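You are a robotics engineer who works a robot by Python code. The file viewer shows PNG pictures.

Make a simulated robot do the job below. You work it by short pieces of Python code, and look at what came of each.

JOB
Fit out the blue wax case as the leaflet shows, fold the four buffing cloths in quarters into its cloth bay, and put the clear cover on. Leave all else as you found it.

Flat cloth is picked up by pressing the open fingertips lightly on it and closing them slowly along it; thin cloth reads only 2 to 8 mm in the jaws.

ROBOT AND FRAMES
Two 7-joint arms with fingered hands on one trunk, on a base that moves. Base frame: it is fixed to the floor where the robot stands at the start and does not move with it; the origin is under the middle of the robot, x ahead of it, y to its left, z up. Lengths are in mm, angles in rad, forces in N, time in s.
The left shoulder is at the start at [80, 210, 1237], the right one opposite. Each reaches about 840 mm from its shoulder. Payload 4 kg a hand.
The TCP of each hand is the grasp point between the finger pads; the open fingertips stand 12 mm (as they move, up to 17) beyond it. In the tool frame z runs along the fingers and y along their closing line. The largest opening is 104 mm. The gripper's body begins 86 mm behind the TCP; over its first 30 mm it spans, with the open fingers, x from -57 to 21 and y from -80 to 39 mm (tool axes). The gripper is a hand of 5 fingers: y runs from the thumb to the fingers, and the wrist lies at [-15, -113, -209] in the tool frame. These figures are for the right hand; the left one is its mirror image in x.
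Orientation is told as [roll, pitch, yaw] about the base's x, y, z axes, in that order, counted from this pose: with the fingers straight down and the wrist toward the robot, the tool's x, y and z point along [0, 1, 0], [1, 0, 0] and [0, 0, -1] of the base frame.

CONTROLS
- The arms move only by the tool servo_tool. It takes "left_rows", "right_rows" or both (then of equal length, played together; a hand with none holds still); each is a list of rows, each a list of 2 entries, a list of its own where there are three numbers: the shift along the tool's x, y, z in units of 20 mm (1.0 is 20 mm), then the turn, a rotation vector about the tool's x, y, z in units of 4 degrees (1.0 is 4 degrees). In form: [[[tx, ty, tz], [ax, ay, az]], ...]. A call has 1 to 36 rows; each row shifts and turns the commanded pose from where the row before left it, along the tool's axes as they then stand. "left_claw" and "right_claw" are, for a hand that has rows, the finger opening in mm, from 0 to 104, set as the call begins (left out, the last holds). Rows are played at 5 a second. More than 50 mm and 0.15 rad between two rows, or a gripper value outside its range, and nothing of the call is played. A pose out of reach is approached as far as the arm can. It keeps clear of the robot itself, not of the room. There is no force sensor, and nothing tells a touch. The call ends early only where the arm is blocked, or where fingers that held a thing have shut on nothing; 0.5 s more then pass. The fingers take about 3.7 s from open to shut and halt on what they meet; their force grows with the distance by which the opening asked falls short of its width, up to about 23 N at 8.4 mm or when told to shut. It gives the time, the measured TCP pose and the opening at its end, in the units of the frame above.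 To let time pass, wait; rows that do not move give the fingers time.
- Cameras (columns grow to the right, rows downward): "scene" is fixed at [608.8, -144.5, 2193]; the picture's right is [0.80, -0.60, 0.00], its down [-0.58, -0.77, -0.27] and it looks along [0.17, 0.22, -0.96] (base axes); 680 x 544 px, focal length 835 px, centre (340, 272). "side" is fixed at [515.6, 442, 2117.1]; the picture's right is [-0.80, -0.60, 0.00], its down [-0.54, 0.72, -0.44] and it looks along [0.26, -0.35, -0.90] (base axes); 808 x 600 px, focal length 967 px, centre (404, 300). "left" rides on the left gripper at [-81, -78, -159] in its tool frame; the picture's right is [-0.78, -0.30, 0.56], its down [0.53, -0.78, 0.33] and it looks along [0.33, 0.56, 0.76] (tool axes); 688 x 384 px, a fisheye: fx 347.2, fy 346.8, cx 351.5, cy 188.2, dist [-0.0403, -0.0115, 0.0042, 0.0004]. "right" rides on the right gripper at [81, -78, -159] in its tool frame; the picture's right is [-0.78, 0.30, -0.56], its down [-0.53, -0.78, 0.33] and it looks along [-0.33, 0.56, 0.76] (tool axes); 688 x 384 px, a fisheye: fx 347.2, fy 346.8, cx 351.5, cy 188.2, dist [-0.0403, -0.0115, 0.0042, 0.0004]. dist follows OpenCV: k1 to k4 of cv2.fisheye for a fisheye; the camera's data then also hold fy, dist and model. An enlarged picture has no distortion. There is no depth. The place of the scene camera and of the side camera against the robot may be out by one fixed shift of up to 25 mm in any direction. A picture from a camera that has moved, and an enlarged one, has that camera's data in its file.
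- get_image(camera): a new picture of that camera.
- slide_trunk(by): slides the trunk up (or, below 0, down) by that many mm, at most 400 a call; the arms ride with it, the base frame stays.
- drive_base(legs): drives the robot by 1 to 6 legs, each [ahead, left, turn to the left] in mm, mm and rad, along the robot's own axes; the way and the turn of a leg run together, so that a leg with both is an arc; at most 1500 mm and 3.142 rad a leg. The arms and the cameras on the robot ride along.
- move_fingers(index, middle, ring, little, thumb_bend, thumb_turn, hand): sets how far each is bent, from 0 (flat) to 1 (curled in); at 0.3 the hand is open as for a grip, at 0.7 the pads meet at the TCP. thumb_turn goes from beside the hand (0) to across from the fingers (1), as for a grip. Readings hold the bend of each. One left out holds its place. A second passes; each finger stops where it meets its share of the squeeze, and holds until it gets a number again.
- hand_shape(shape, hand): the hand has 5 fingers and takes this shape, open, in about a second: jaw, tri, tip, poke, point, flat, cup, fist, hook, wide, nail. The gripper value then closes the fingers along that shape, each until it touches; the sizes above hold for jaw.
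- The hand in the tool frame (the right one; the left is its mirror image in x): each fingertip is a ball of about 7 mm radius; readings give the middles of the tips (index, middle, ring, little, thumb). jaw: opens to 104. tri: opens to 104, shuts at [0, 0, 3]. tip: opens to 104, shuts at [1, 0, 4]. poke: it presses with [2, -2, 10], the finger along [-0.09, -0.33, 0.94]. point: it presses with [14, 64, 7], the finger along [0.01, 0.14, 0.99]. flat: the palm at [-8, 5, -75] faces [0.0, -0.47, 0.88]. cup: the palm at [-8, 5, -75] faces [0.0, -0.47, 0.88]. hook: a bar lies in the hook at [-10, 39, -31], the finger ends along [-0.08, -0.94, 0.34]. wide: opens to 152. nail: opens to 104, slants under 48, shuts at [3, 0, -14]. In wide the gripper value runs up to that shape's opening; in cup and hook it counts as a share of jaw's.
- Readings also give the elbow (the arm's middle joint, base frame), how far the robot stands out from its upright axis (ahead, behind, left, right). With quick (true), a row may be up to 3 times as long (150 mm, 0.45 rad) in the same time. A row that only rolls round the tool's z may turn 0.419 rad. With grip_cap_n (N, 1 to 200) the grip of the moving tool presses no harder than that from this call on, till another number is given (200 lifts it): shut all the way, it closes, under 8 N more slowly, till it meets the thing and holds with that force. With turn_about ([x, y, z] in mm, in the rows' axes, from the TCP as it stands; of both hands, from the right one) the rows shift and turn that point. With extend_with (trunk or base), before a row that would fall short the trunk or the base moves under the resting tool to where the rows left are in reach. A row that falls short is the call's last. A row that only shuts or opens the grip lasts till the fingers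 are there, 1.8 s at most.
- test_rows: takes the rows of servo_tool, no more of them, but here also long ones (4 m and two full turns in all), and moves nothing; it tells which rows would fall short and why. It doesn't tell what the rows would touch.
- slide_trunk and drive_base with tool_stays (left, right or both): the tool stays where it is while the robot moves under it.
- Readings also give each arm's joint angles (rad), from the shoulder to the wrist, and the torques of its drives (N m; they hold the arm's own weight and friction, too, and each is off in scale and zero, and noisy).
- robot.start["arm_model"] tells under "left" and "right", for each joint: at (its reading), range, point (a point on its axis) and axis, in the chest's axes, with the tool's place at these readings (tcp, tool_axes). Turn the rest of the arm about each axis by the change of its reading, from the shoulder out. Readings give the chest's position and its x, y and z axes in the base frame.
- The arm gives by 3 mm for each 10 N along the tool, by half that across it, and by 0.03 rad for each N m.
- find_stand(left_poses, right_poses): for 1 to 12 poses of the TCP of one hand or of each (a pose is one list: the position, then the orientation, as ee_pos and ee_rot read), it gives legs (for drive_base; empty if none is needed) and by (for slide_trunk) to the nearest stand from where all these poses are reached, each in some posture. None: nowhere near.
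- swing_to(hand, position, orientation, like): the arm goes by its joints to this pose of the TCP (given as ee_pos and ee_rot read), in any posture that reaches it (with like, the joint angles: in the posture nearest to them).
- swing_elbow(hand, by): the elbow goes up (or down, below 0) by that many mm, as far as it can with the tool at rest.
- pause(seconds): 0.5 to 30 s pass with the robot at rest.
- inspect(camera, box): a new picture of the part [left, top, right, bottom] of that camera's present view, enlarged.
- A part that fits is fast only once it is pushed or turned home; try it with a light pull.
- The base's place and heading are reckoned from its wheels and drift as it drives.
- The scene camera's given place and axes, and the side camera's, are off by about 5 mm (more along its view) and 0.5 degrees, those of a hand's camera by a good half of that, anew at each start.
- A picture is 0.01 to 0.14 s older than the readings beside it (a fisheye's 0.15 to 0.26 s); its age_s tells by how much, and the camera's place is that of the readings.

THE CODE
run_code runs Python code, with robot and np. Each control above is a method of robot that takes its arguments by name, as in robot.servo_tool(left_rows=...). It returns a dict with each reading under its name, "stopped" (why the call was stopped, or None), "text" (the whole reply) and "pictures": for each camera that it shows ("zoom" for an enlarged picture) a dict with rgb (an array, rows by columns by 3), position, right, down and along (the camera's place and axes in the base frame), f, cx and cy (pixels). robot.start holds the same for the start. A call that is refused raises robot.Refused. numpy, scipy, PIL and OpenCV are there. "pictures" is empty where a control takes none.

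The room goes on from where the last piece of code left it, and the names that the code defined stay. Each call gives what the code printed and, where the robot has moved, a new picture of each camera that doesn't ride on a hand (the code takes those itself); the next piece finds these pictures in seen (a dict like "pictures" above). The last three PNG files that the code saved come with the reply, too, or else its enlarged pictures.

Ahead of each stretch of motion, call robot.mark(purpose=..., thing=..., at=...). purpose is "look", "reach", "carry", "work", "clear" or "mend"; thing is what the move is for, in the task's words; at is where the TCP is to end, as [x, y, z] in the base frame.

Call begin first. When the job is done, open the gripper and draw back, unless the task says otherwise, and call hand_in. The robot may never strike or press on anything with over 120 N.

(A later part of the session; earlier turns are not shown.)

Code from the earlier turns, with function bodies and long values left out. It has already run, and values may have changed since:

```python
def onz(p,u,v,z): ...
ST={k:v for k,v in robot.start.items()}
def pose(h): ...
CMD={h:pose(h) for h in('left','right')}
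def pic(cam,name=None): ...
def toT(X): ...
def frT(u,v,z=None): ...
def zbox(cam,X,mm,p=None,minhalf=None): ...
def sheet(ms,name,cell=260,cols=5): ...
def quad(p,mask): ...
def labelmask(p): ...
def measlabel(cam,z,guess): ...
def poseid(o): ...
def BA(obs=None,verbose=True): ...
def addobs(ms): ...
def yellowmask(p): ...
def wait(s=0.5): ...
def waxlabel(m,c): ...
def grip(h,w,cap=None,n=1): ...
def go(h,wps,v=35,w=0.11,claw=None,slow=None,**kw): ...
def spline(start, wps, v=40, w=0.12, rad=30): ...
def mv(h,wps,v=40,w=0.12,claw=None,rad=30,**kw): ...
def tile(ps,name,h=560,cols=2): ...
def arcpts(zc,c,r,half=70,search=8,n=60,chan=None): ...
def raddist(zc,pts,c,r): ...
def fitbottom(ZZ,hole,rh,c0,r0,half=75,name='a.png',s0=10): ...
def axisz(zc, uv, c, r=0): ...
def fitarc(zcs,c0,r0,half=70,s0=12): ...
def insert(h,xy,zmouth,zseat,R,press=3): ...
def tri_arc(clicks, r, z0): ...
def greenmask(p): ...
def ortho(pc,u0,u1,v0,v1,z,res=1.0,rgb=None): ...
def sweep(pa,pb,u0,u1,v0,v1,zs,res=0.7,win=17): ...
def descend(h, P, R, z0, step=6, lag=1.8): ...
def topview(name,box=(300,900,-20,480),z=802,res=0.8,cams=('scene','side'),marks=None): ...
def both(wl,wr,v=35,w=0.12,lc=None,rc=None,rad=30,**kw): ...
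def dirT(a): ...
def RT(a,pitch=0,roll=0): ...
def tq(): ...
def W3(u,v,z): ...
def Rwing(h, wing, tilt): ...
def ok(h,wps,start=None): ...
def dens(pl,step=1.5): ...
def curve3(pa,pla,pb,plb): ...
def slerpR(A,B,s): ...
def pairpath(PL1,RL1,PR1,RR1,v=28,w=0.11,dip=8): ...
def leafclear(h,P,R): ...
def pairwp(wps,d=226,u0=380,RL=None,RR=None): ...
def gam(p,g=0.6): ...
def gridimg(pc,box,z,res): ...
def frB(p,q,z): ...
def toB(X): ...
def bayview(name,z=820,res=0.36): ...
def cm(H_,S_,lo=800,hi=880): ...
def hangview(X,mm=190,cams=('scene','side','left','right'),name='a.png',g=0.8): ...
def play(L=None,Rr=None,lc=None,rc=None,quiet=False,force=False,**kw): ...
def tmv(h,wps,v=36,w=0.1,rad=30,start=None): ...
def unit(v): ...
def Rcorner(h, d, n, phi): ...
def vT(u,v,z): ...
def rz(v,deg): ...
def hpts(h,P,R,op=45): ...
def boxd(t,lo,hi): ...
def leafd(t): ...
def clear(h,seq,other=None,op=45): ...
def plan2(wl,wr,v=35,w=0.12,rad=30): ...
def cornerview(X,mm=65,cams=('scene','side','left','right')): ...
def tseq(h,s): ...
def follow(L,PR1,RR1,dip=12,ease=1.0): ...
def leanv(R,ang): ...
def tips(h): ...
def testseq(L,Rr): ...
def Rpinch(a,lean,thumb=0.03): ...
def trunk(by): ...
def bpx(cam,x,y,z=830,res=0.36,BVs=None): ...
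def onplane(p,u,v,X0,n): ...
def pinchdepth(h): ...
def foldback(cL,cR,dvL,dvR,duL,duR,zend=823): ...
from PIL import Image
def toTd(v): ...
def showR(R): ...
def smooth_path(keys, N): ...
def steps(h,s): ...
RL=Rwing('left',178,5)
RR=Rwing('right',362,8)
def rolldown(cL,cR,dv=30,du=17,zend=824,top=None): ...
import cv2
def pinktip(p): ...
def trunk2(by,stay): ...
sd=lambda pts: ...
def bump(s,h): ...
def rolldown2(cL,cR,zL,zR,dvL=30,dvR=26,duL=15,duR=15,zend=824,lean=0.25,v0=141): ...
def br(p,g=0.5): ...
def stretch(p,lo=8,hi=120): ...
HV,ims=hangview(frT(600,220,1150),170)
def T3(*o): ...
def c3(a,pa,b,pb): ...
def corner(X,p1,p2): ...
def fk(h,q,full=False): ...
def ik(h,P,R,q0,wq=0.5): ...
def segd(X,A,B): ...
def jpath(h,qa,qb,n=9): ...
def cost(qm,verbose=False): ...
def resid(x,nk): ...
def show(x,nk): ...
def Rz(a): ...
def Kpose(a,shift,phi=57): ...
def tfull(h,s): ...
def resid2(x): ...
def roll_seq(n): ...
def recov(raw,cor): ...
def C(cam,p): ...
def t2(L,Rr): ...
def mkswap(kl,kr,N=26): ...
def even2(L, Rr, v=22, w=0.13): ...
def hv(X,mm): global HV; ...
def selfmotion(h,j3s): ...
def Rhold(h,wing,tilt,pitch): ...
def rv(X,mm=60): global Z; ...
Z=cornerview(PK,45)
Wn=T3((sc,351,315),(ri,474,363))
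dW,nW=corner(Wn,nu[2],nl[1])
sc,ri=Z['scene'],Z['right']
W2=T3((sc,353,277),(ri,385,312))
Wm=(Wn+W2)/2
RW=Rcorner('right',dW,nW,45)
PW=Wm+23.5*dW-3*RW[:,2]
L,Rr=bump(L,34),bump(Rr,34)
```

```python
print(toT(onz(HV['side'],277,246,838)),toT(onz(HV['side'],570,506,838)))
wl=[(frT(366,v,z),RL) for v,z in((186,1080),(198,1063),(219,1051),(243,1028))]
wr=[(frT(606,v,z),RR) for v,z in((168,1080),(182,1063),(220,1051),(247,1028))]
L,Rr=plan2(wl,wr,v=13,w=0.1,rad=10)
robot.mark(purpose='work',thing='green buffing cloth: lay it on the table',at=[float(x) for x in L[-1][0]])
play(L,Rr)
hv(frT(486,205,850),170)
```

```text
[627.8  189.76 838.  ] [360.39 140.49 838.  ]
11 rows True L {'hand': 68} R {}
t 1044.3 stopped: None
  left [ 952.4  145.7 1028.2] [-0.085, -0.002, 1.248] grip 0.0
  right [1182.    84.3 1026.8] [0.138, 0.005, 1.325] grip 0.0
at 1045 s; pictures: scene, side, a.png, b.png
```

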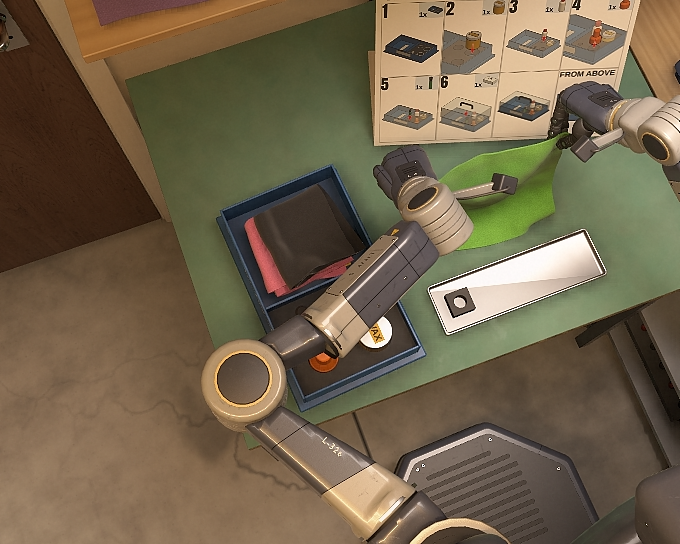

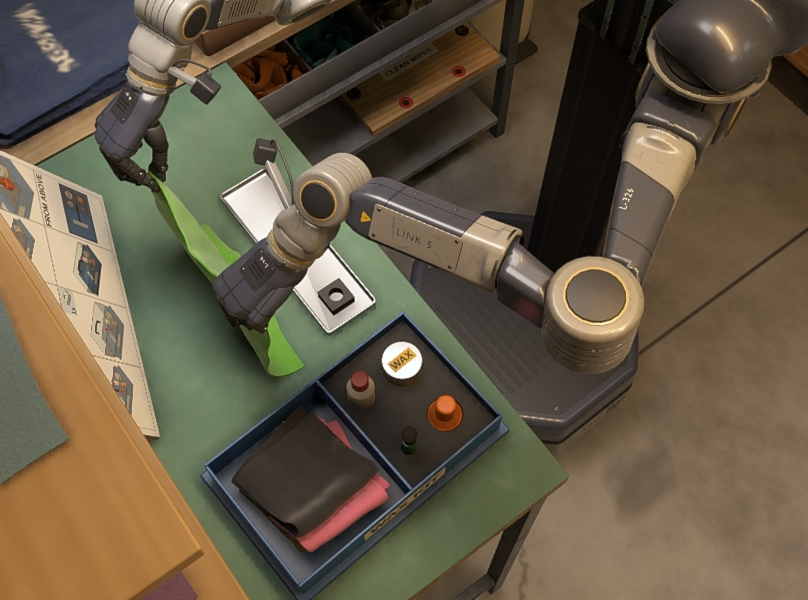

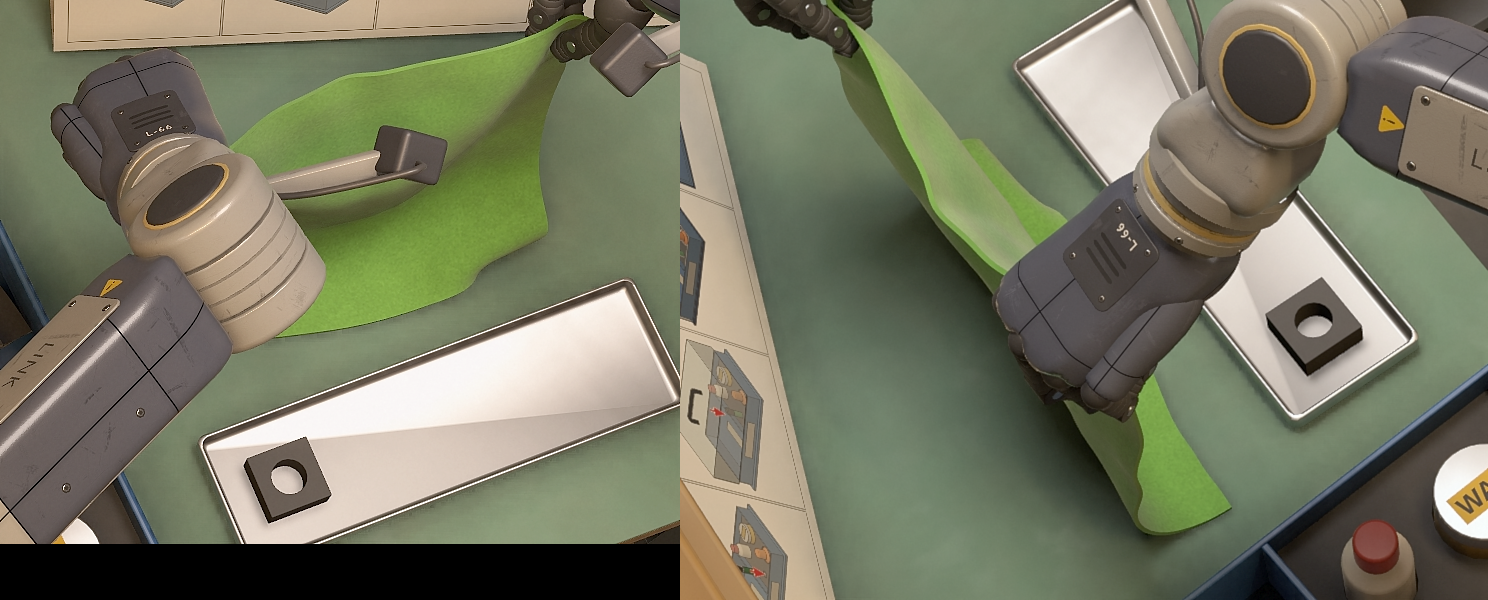

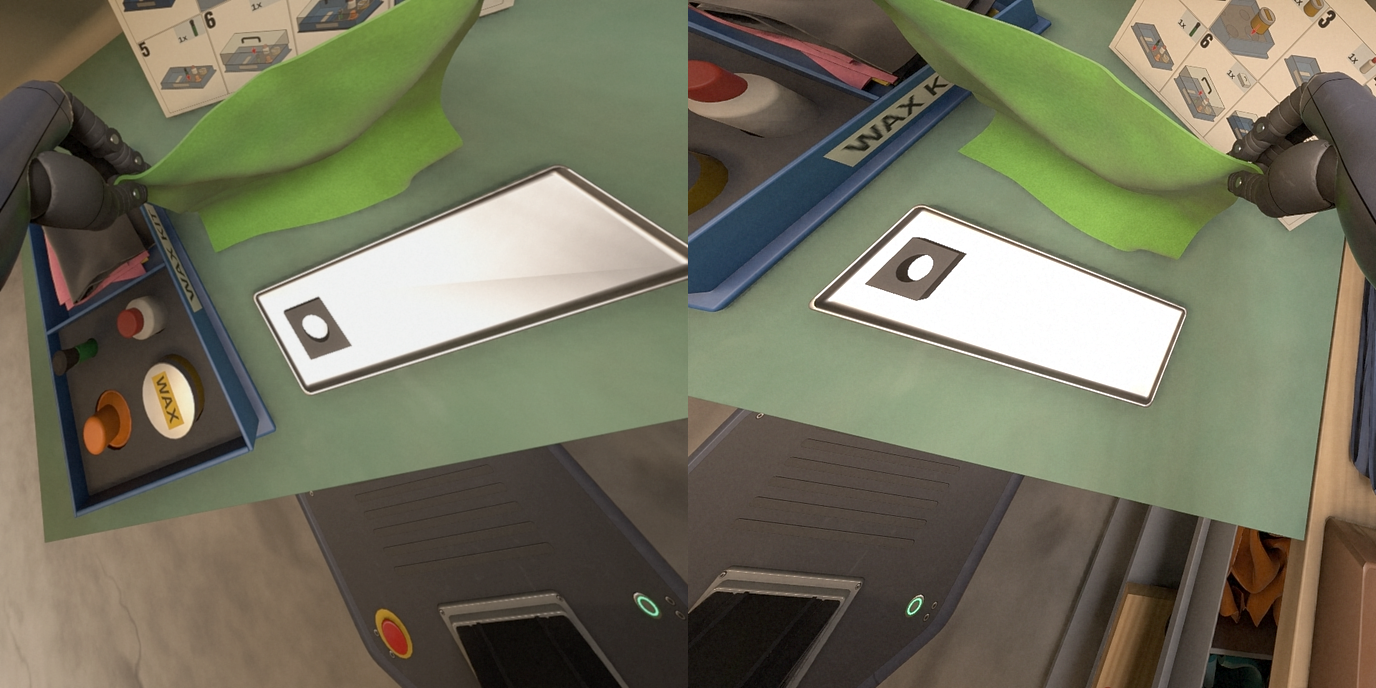

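```python
sc,si,le,ri=[HV[k] for k in('scene','side','left','right')]
cLx=T3((si,552,509),(le,215,251),(ri,271,151)); cRx=T3((sc,548,231),(si,298,139),(le,464,145),(ri,491,258))
print([toT(onz(sc,*p,804)).round().tolist() for p in((290,335),(350,326),(410,311),(465,290),(480,270),(520,247))])
tv=topview('a.png',box=(320,680,140,340),z=805,res=0.5,cams=('left','right'))
```

```text
[351.7 201.8 802.7] [0.9 0.5 0.4]
[629.  194.3 821.7] [0.5 0.5 1.5 1.6]
[[453.0, 190.0, 804.0], [491.0, 183.0, 804.0], [531.0, 179.0, 804.0], [569.0, 180.0, 804.0], [584.0, 189.0, 804.0], [614.0, 195.0, 804.0]]
at 1045 s; pictures: a.png
```

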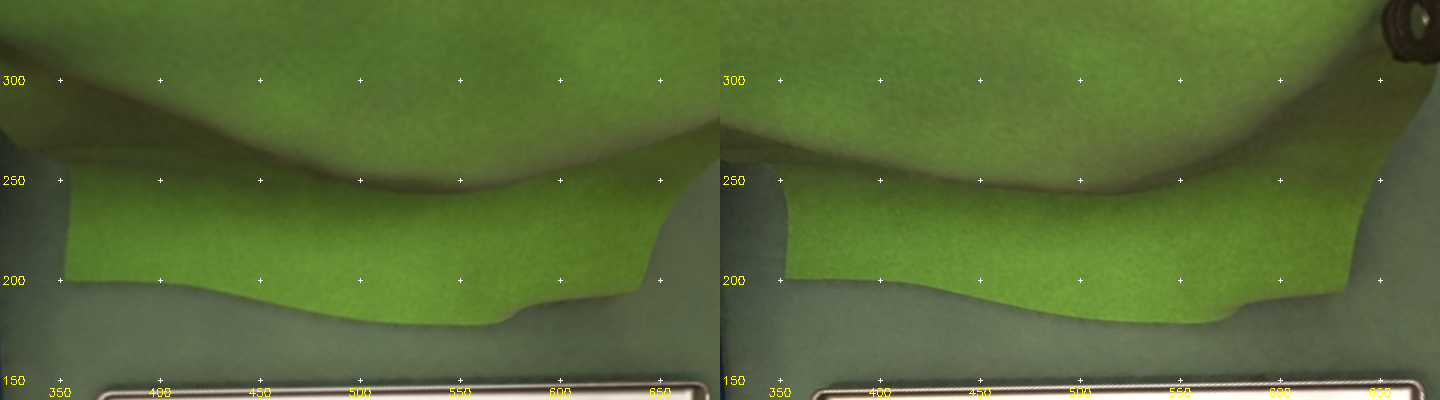

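```python
L,Rr=plan2([(frT(366,256,1026),RL)],[(frT(604,279,1031),RR)],v=8,w=0.1,rad=10)
robot.mark(purpose='mend',thing='green buffing cloth: curled hem corner',at=[float(x) for x in Rr[-1][0]])
play(L,Rr)
hv(frT(520,215,830),130)
tv=topview('c.png',box=(320,680,140,340),z=805,res=0.5,cams=('left','right'))
```

```text
6 rows True L {'hand': 68} R {}
t 1046.2 stopped: None
  left [ 956.   158.  1026.6] [-0.087, -0.002, 1.248] grip 0.0
  right [1188.9  114.8 1029.9] [0.138, 0.003, 1.323] grip 0.0
at 1046 s; pictures: scene, side, a.png, b.png, c.png
```

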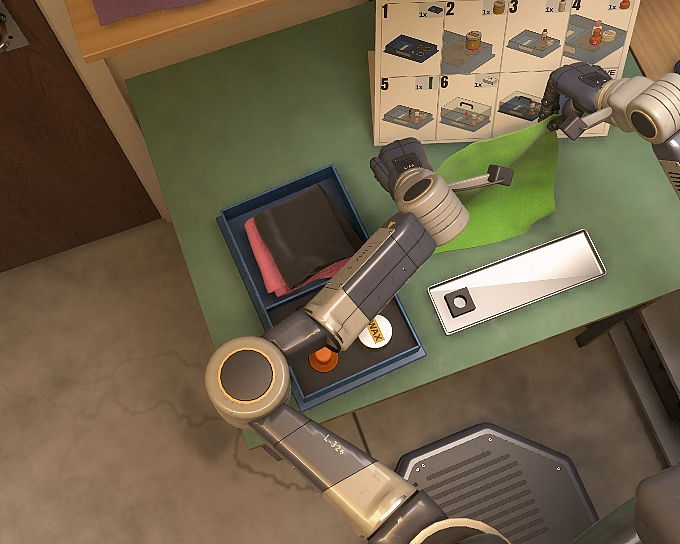

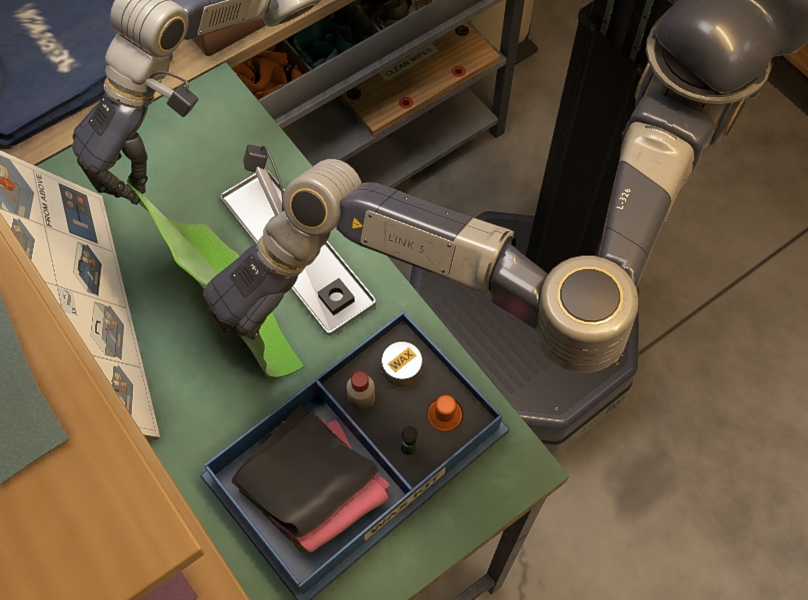

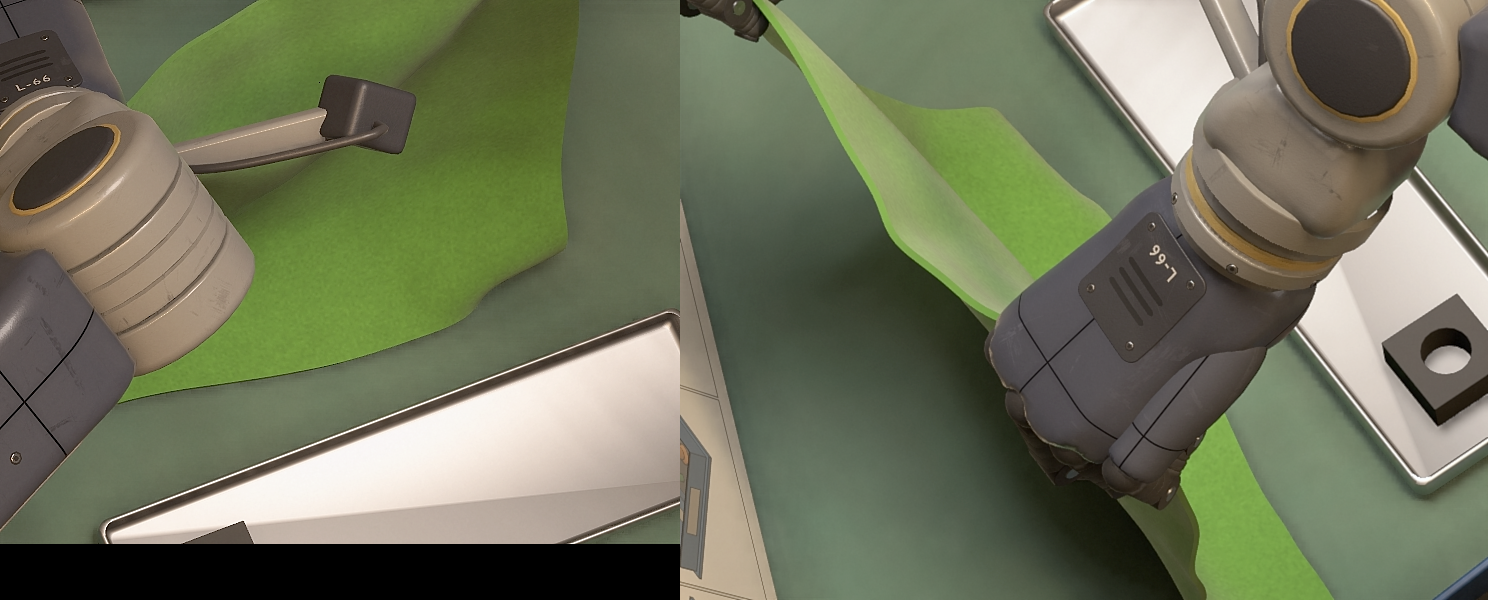

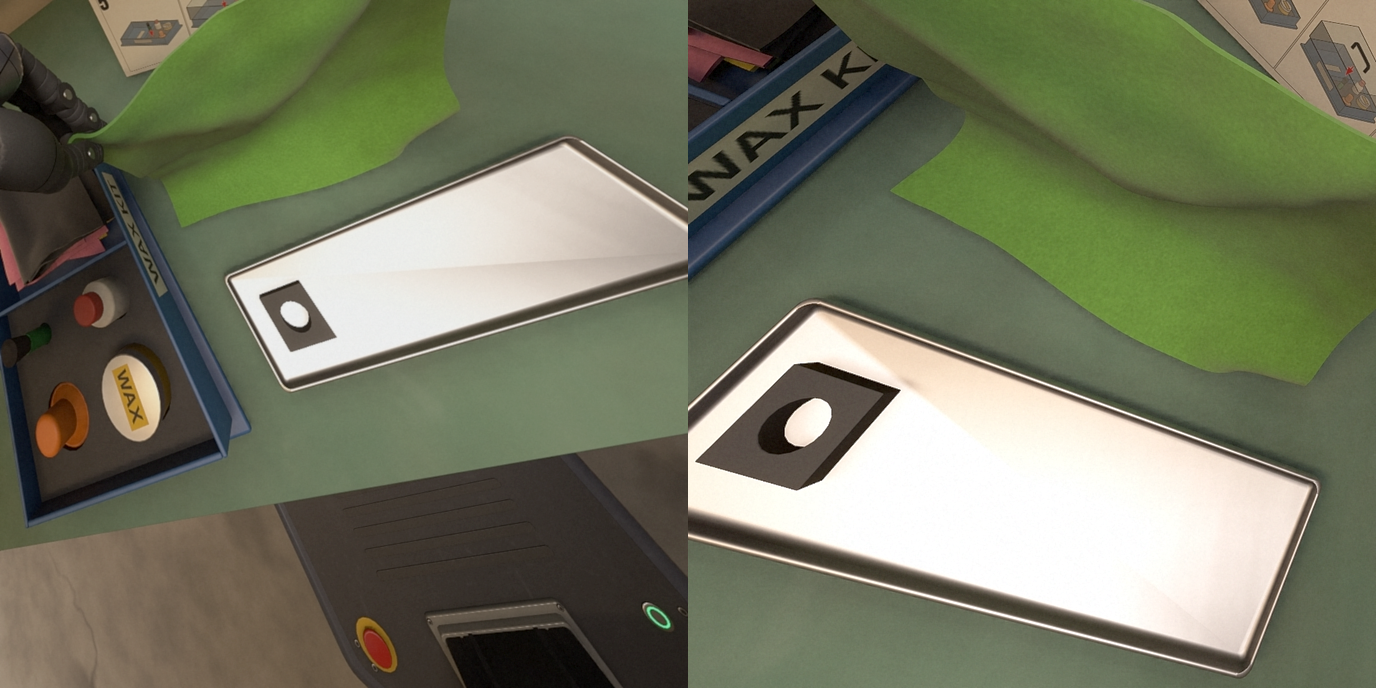

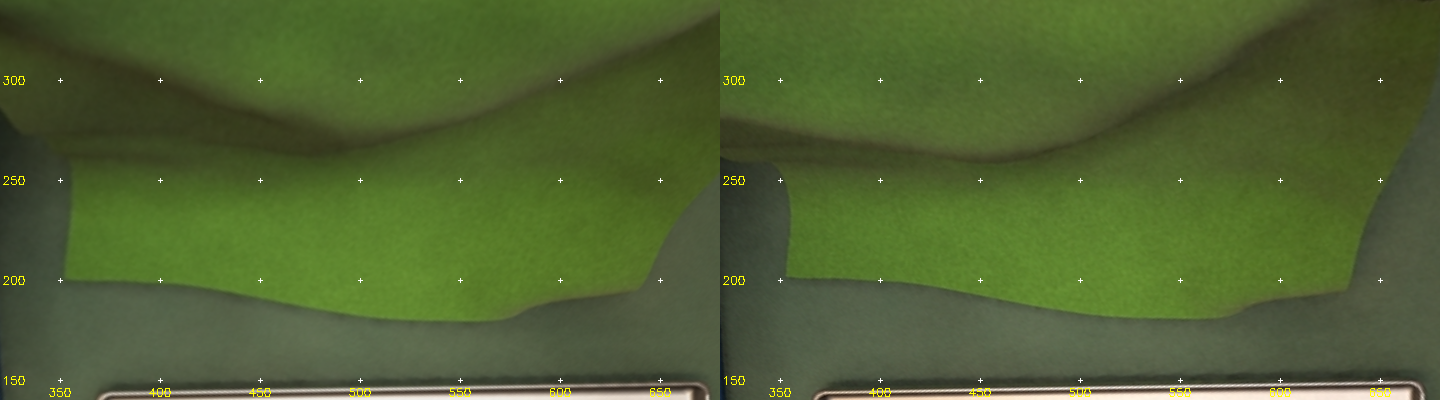

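```python
L,Rr=plan2([(frT(366,252,1038),RL)],[(frT(604,268,1058),RR)],v=8,w=0.1,rad=10)
robot.mark(purpose='mend',thing='green buffing cloth: curled hem corner',at=[float(x) for x in Rr[-1][0]])
play(L,Rr)
hv(frT(560,215,830),110)
tv=topview('c.png',box=(320,680,140,340),z=805,res=0.5,cams=('left','right'))
```

```text
5 rows True L {'hand': 69} R {}
t 1047.7 stopped: None
  left [ 954.7  154.9 1037.9] [-0.087, -0.002, 1.248] grip 0.0
  right [1185.6  104.9 1056.8] [0.138, 0.003, 1.323] grip 0.0
at 1048 s; pictures: scene, side, a.png, b.png, c.png
```

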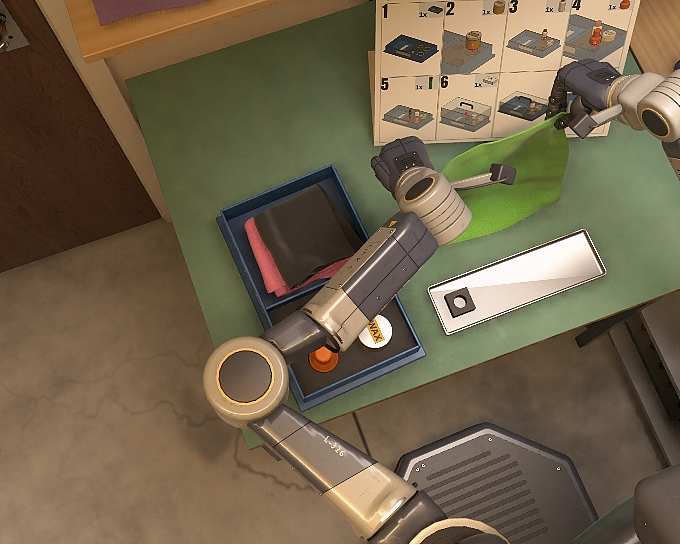

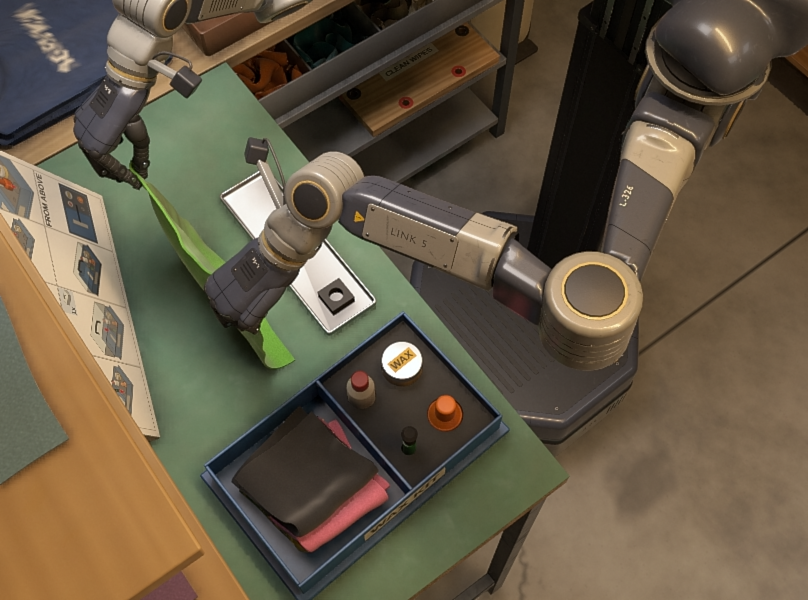

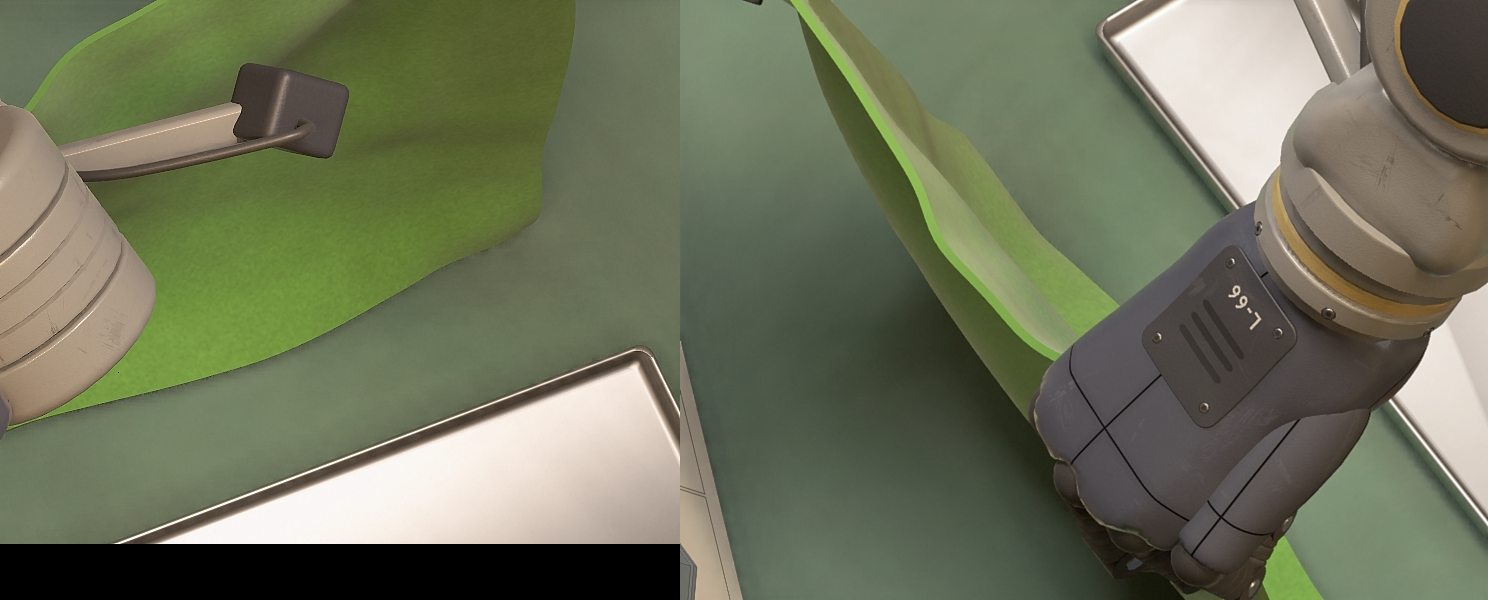

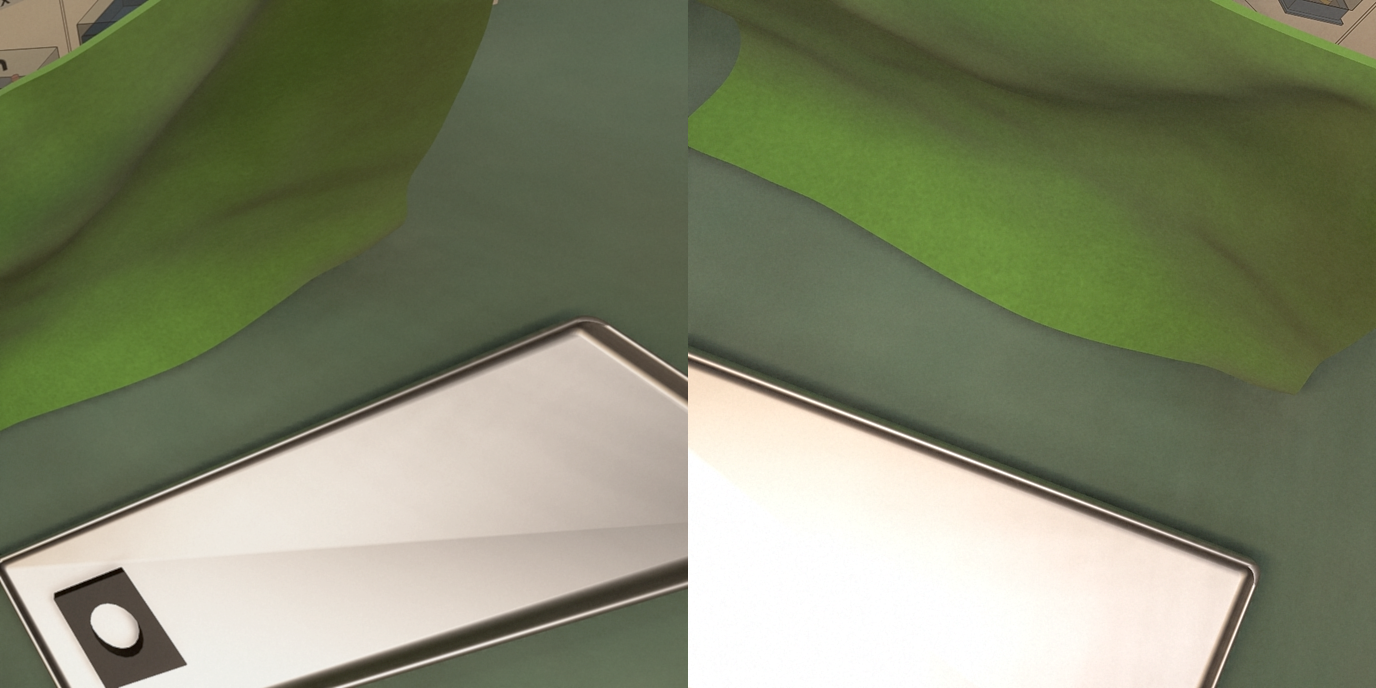

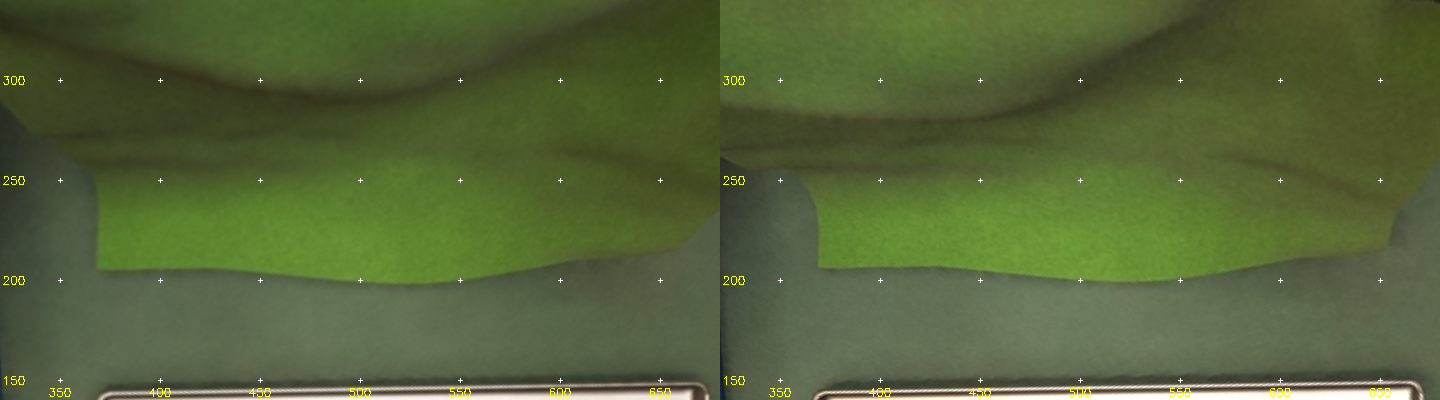

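```python
sc,si,le,ri=[HV[k] for k in('scene','side','left','right')]
Xc=T3((sc,541,212),(le,406,217),(ri,612,392))
Z={}; ims=[]
for cam in('scene','side','left','right'):
    z_=zbox(cam,Xc,45); Z[cam]=C(cam,z_); ims.append(cv2.resize(stretch(z_,5,150),None,fx=0.7,fy=0.7))
Image.fromarray(np.hstack([np.pad(i,((0,482-i.shape[0]),(0,0),(0,0))) for i in ims])).save('a.png')
```

```text
[650.1 215.4 822.2] [2.2 1.8 0.6]
at 1048 s; pictures: none, as the robot has not moved
```

View a.png

```text
The path a.png is not an absolute path, it should start with `/`. Maybe you meant /a.png?
```

```python
Image.fromarray(np.hstack([np.pad(i,((0,482-i.shape[0]),(0,0),(0,0))) for i in ims[:2]])).save('a.png')
Image.fromarray(np.hstack(ims[2:])).save('b.png')
```

```text
at 1048 s; pictures: a.png, b.png
```

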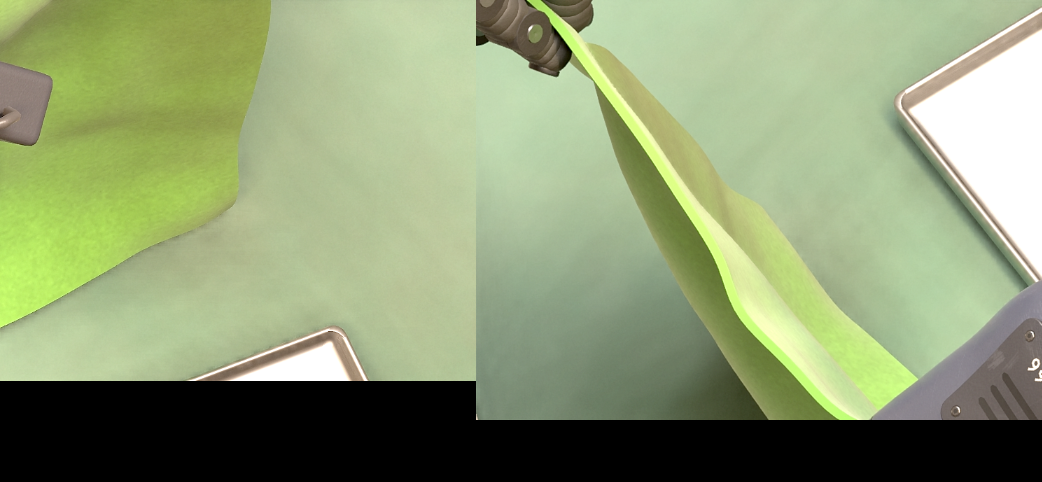

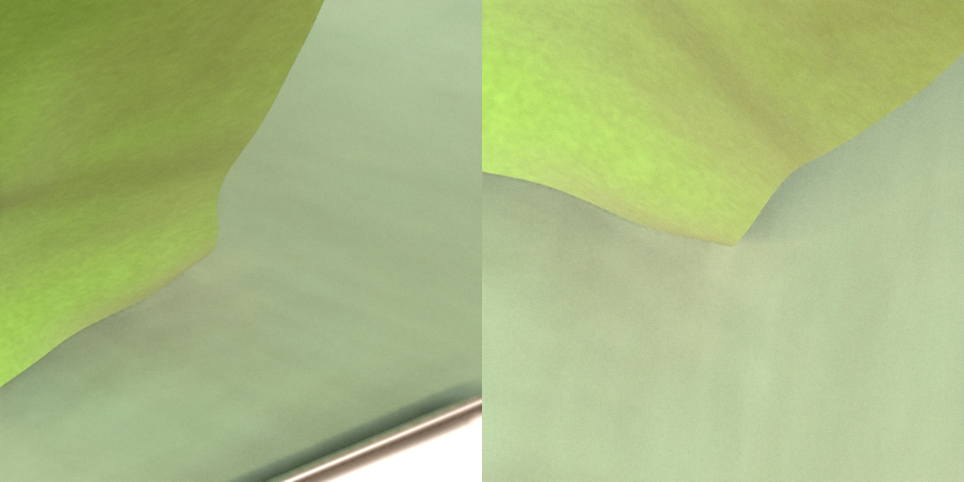

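```python
L,Rr=plan2([(frT(364,235,1088),RL),(frT(361,152,1102),RL)],[(frT(606,240,1095),RR),(frT(607,152,1102),RR)],v=14,w=0.1,rad=15)
robot.mark(purpose='mend',thing='green buffing cloth: lift it to free the tucked corner',at=[float(x) for x in Rr[-1][0]])
play(L,Rr); wait(3.5)
hv(frT(486,165,900),170)
```

```text
11 rows True L {'hand': 70} R {}
t 1051.1 stopped: None
  left [ 922.1   60.1 1102.4] [-0.086, 0.005, 1.25] grip 0.0
  right [1156.4   -7.5 1101.7] [0.138, 0.003, 1.323] grip 0.0
at 1055 s; pictures: scene, side, a.png, b.png
```

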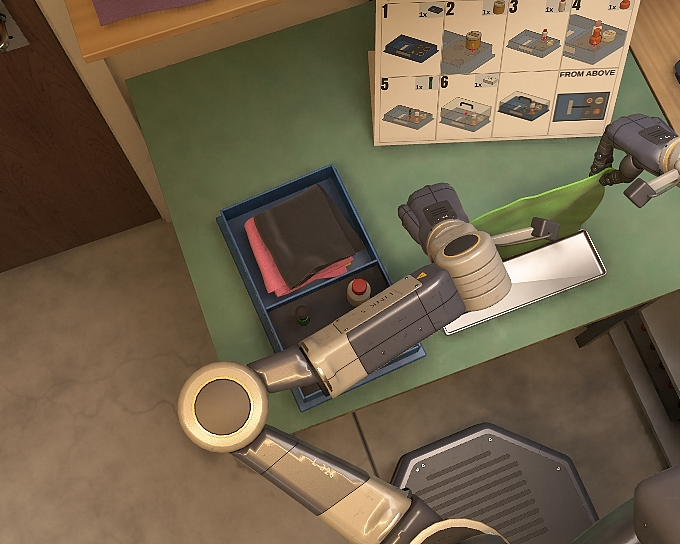

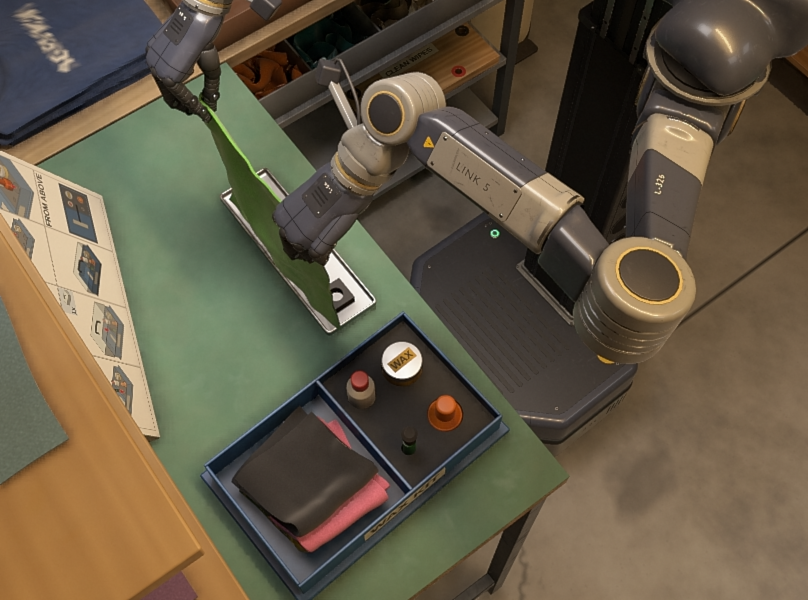

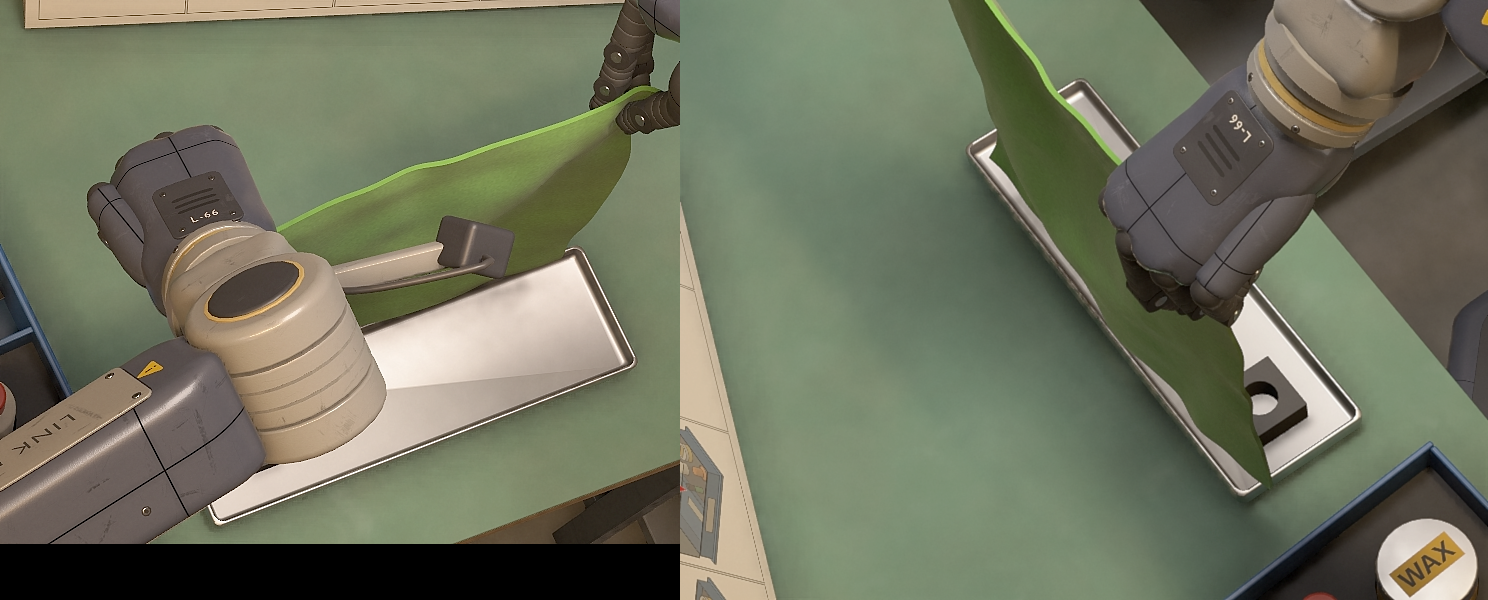

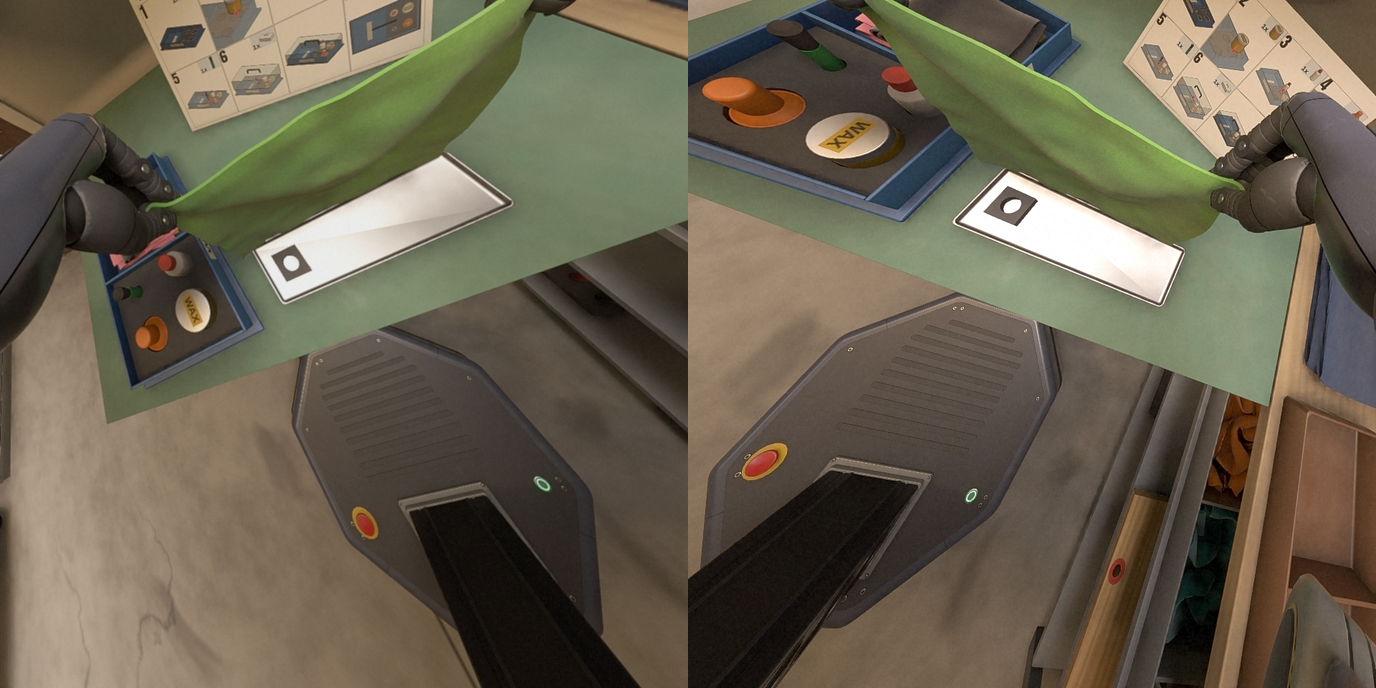

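```python
import inspect as _i
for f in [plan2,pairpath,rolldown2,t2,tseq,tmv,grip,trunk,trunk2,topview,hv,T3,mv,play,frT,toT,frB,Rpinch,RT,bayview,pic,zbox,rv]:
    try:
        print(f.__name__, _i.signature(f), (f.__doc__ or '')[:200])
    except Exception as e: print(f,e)
print(CMD.keys() if hasattr(CMD,'keys') else CMD)
print({k:(np.round(toT(v[0]),1)) for k,v in CMD.items()})
a=pic('scene'); b=pic('side')
from PIL import Image
Image.fromarray(a['rgb']).save('a.png'); Image.fromarray(b['rgb']).save('b.png')
```

```text
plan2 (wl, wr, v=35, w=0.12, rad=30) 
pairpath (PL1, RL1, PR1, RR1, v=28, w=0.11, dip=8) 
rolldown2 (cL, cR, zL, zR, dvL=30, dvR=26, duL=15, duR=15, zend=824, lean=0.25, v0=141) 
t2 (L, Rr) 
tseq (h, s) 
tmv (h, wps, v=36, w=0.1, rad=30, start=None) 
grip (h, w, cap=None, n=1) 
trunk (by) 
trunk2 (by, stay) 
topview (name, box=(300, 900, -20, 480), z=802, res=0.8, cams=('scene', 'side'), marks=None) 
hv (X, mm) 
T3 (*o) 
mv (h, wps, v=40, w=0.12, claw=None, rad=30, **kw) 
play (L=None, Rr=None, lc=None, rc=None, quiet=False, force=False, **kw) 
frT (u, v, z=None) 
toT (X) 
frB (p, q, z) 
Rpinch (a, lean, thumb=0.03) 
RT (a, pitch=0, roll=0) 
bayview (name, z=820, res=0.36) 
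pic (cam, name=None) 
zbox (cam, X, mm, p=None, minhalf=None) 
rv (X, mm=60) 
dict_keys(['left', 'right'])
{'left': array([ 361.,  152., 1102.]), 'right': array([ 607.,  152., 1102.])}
at 1055 s; pictures: a.png, b.png
```

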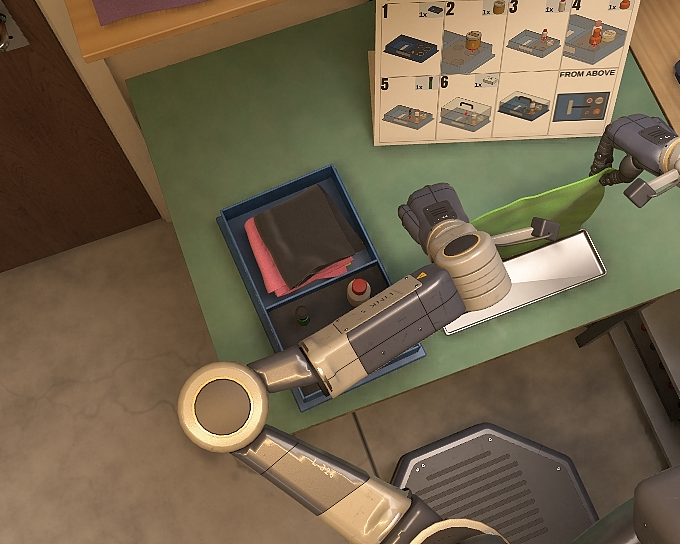

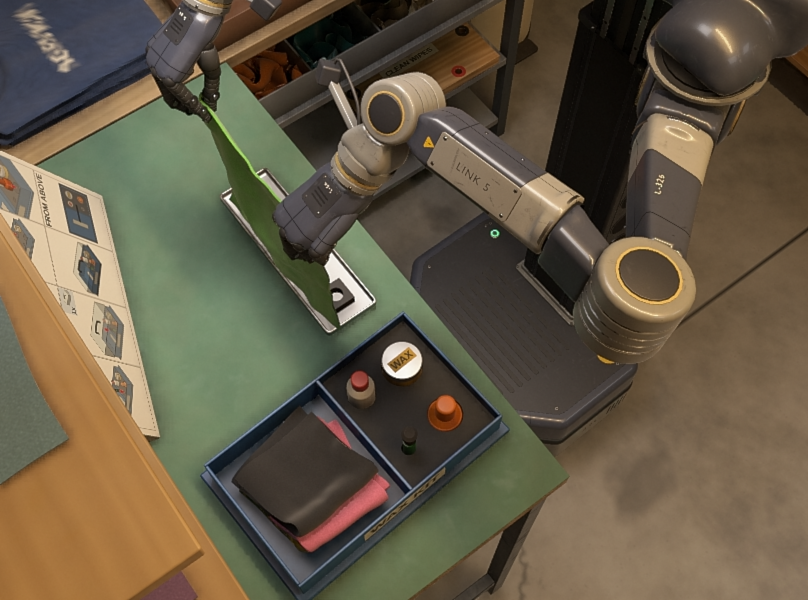

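```python
print(showR(RL) if callable(showR) else '', RL, RR)
```

```text
[[-1.0, 0.03, -0.09], [0.03, 1.0, 0.0], [0.09, -0.0, -1.0]] [[-0.94  0.32  0.08]
 [ 0.32  0.95 -0.03]
 [-0.09  0.   -1.  ]] [[-0.96  0.25 -0.13]
 [ 0.25  0.97  0.04]
 [ 0.14  0.   -0.99]]
at 1055 s; pictures: none, as the robot has not moved
```

```python
wl=[(frT(361,v,z),RL) for v,z in ((188,1092),(203,1076),(240,1064),(258,1040))]
wr=[(frT(607,v,z),RR) for v,z in ((188,1092),(203,1076),(240,1064),(258,1040))]
L,Rr=plan2(wl,wr,v=14,w=0.1,rad=15)
robot.mark(purpose='work',thing='green buffing cloth',at=list(wl[-1][0]))
r=play(L,Rr)
wait(0.5) if False else None
hv(frT(490,200,860),230)
```

```text
10 rows True L {'hand': 74} R {}
t 1057.3 stopped: None
  left [ 952.   161.6 1040.6] [-0.087, 0.0, 1.248] grip 0.0
  right [1185.4   94.  1038.6] [0.138, 0.003, 1.323] grip 0.0
at 1058 s; pictures: scene, side, a.png, b.png
```

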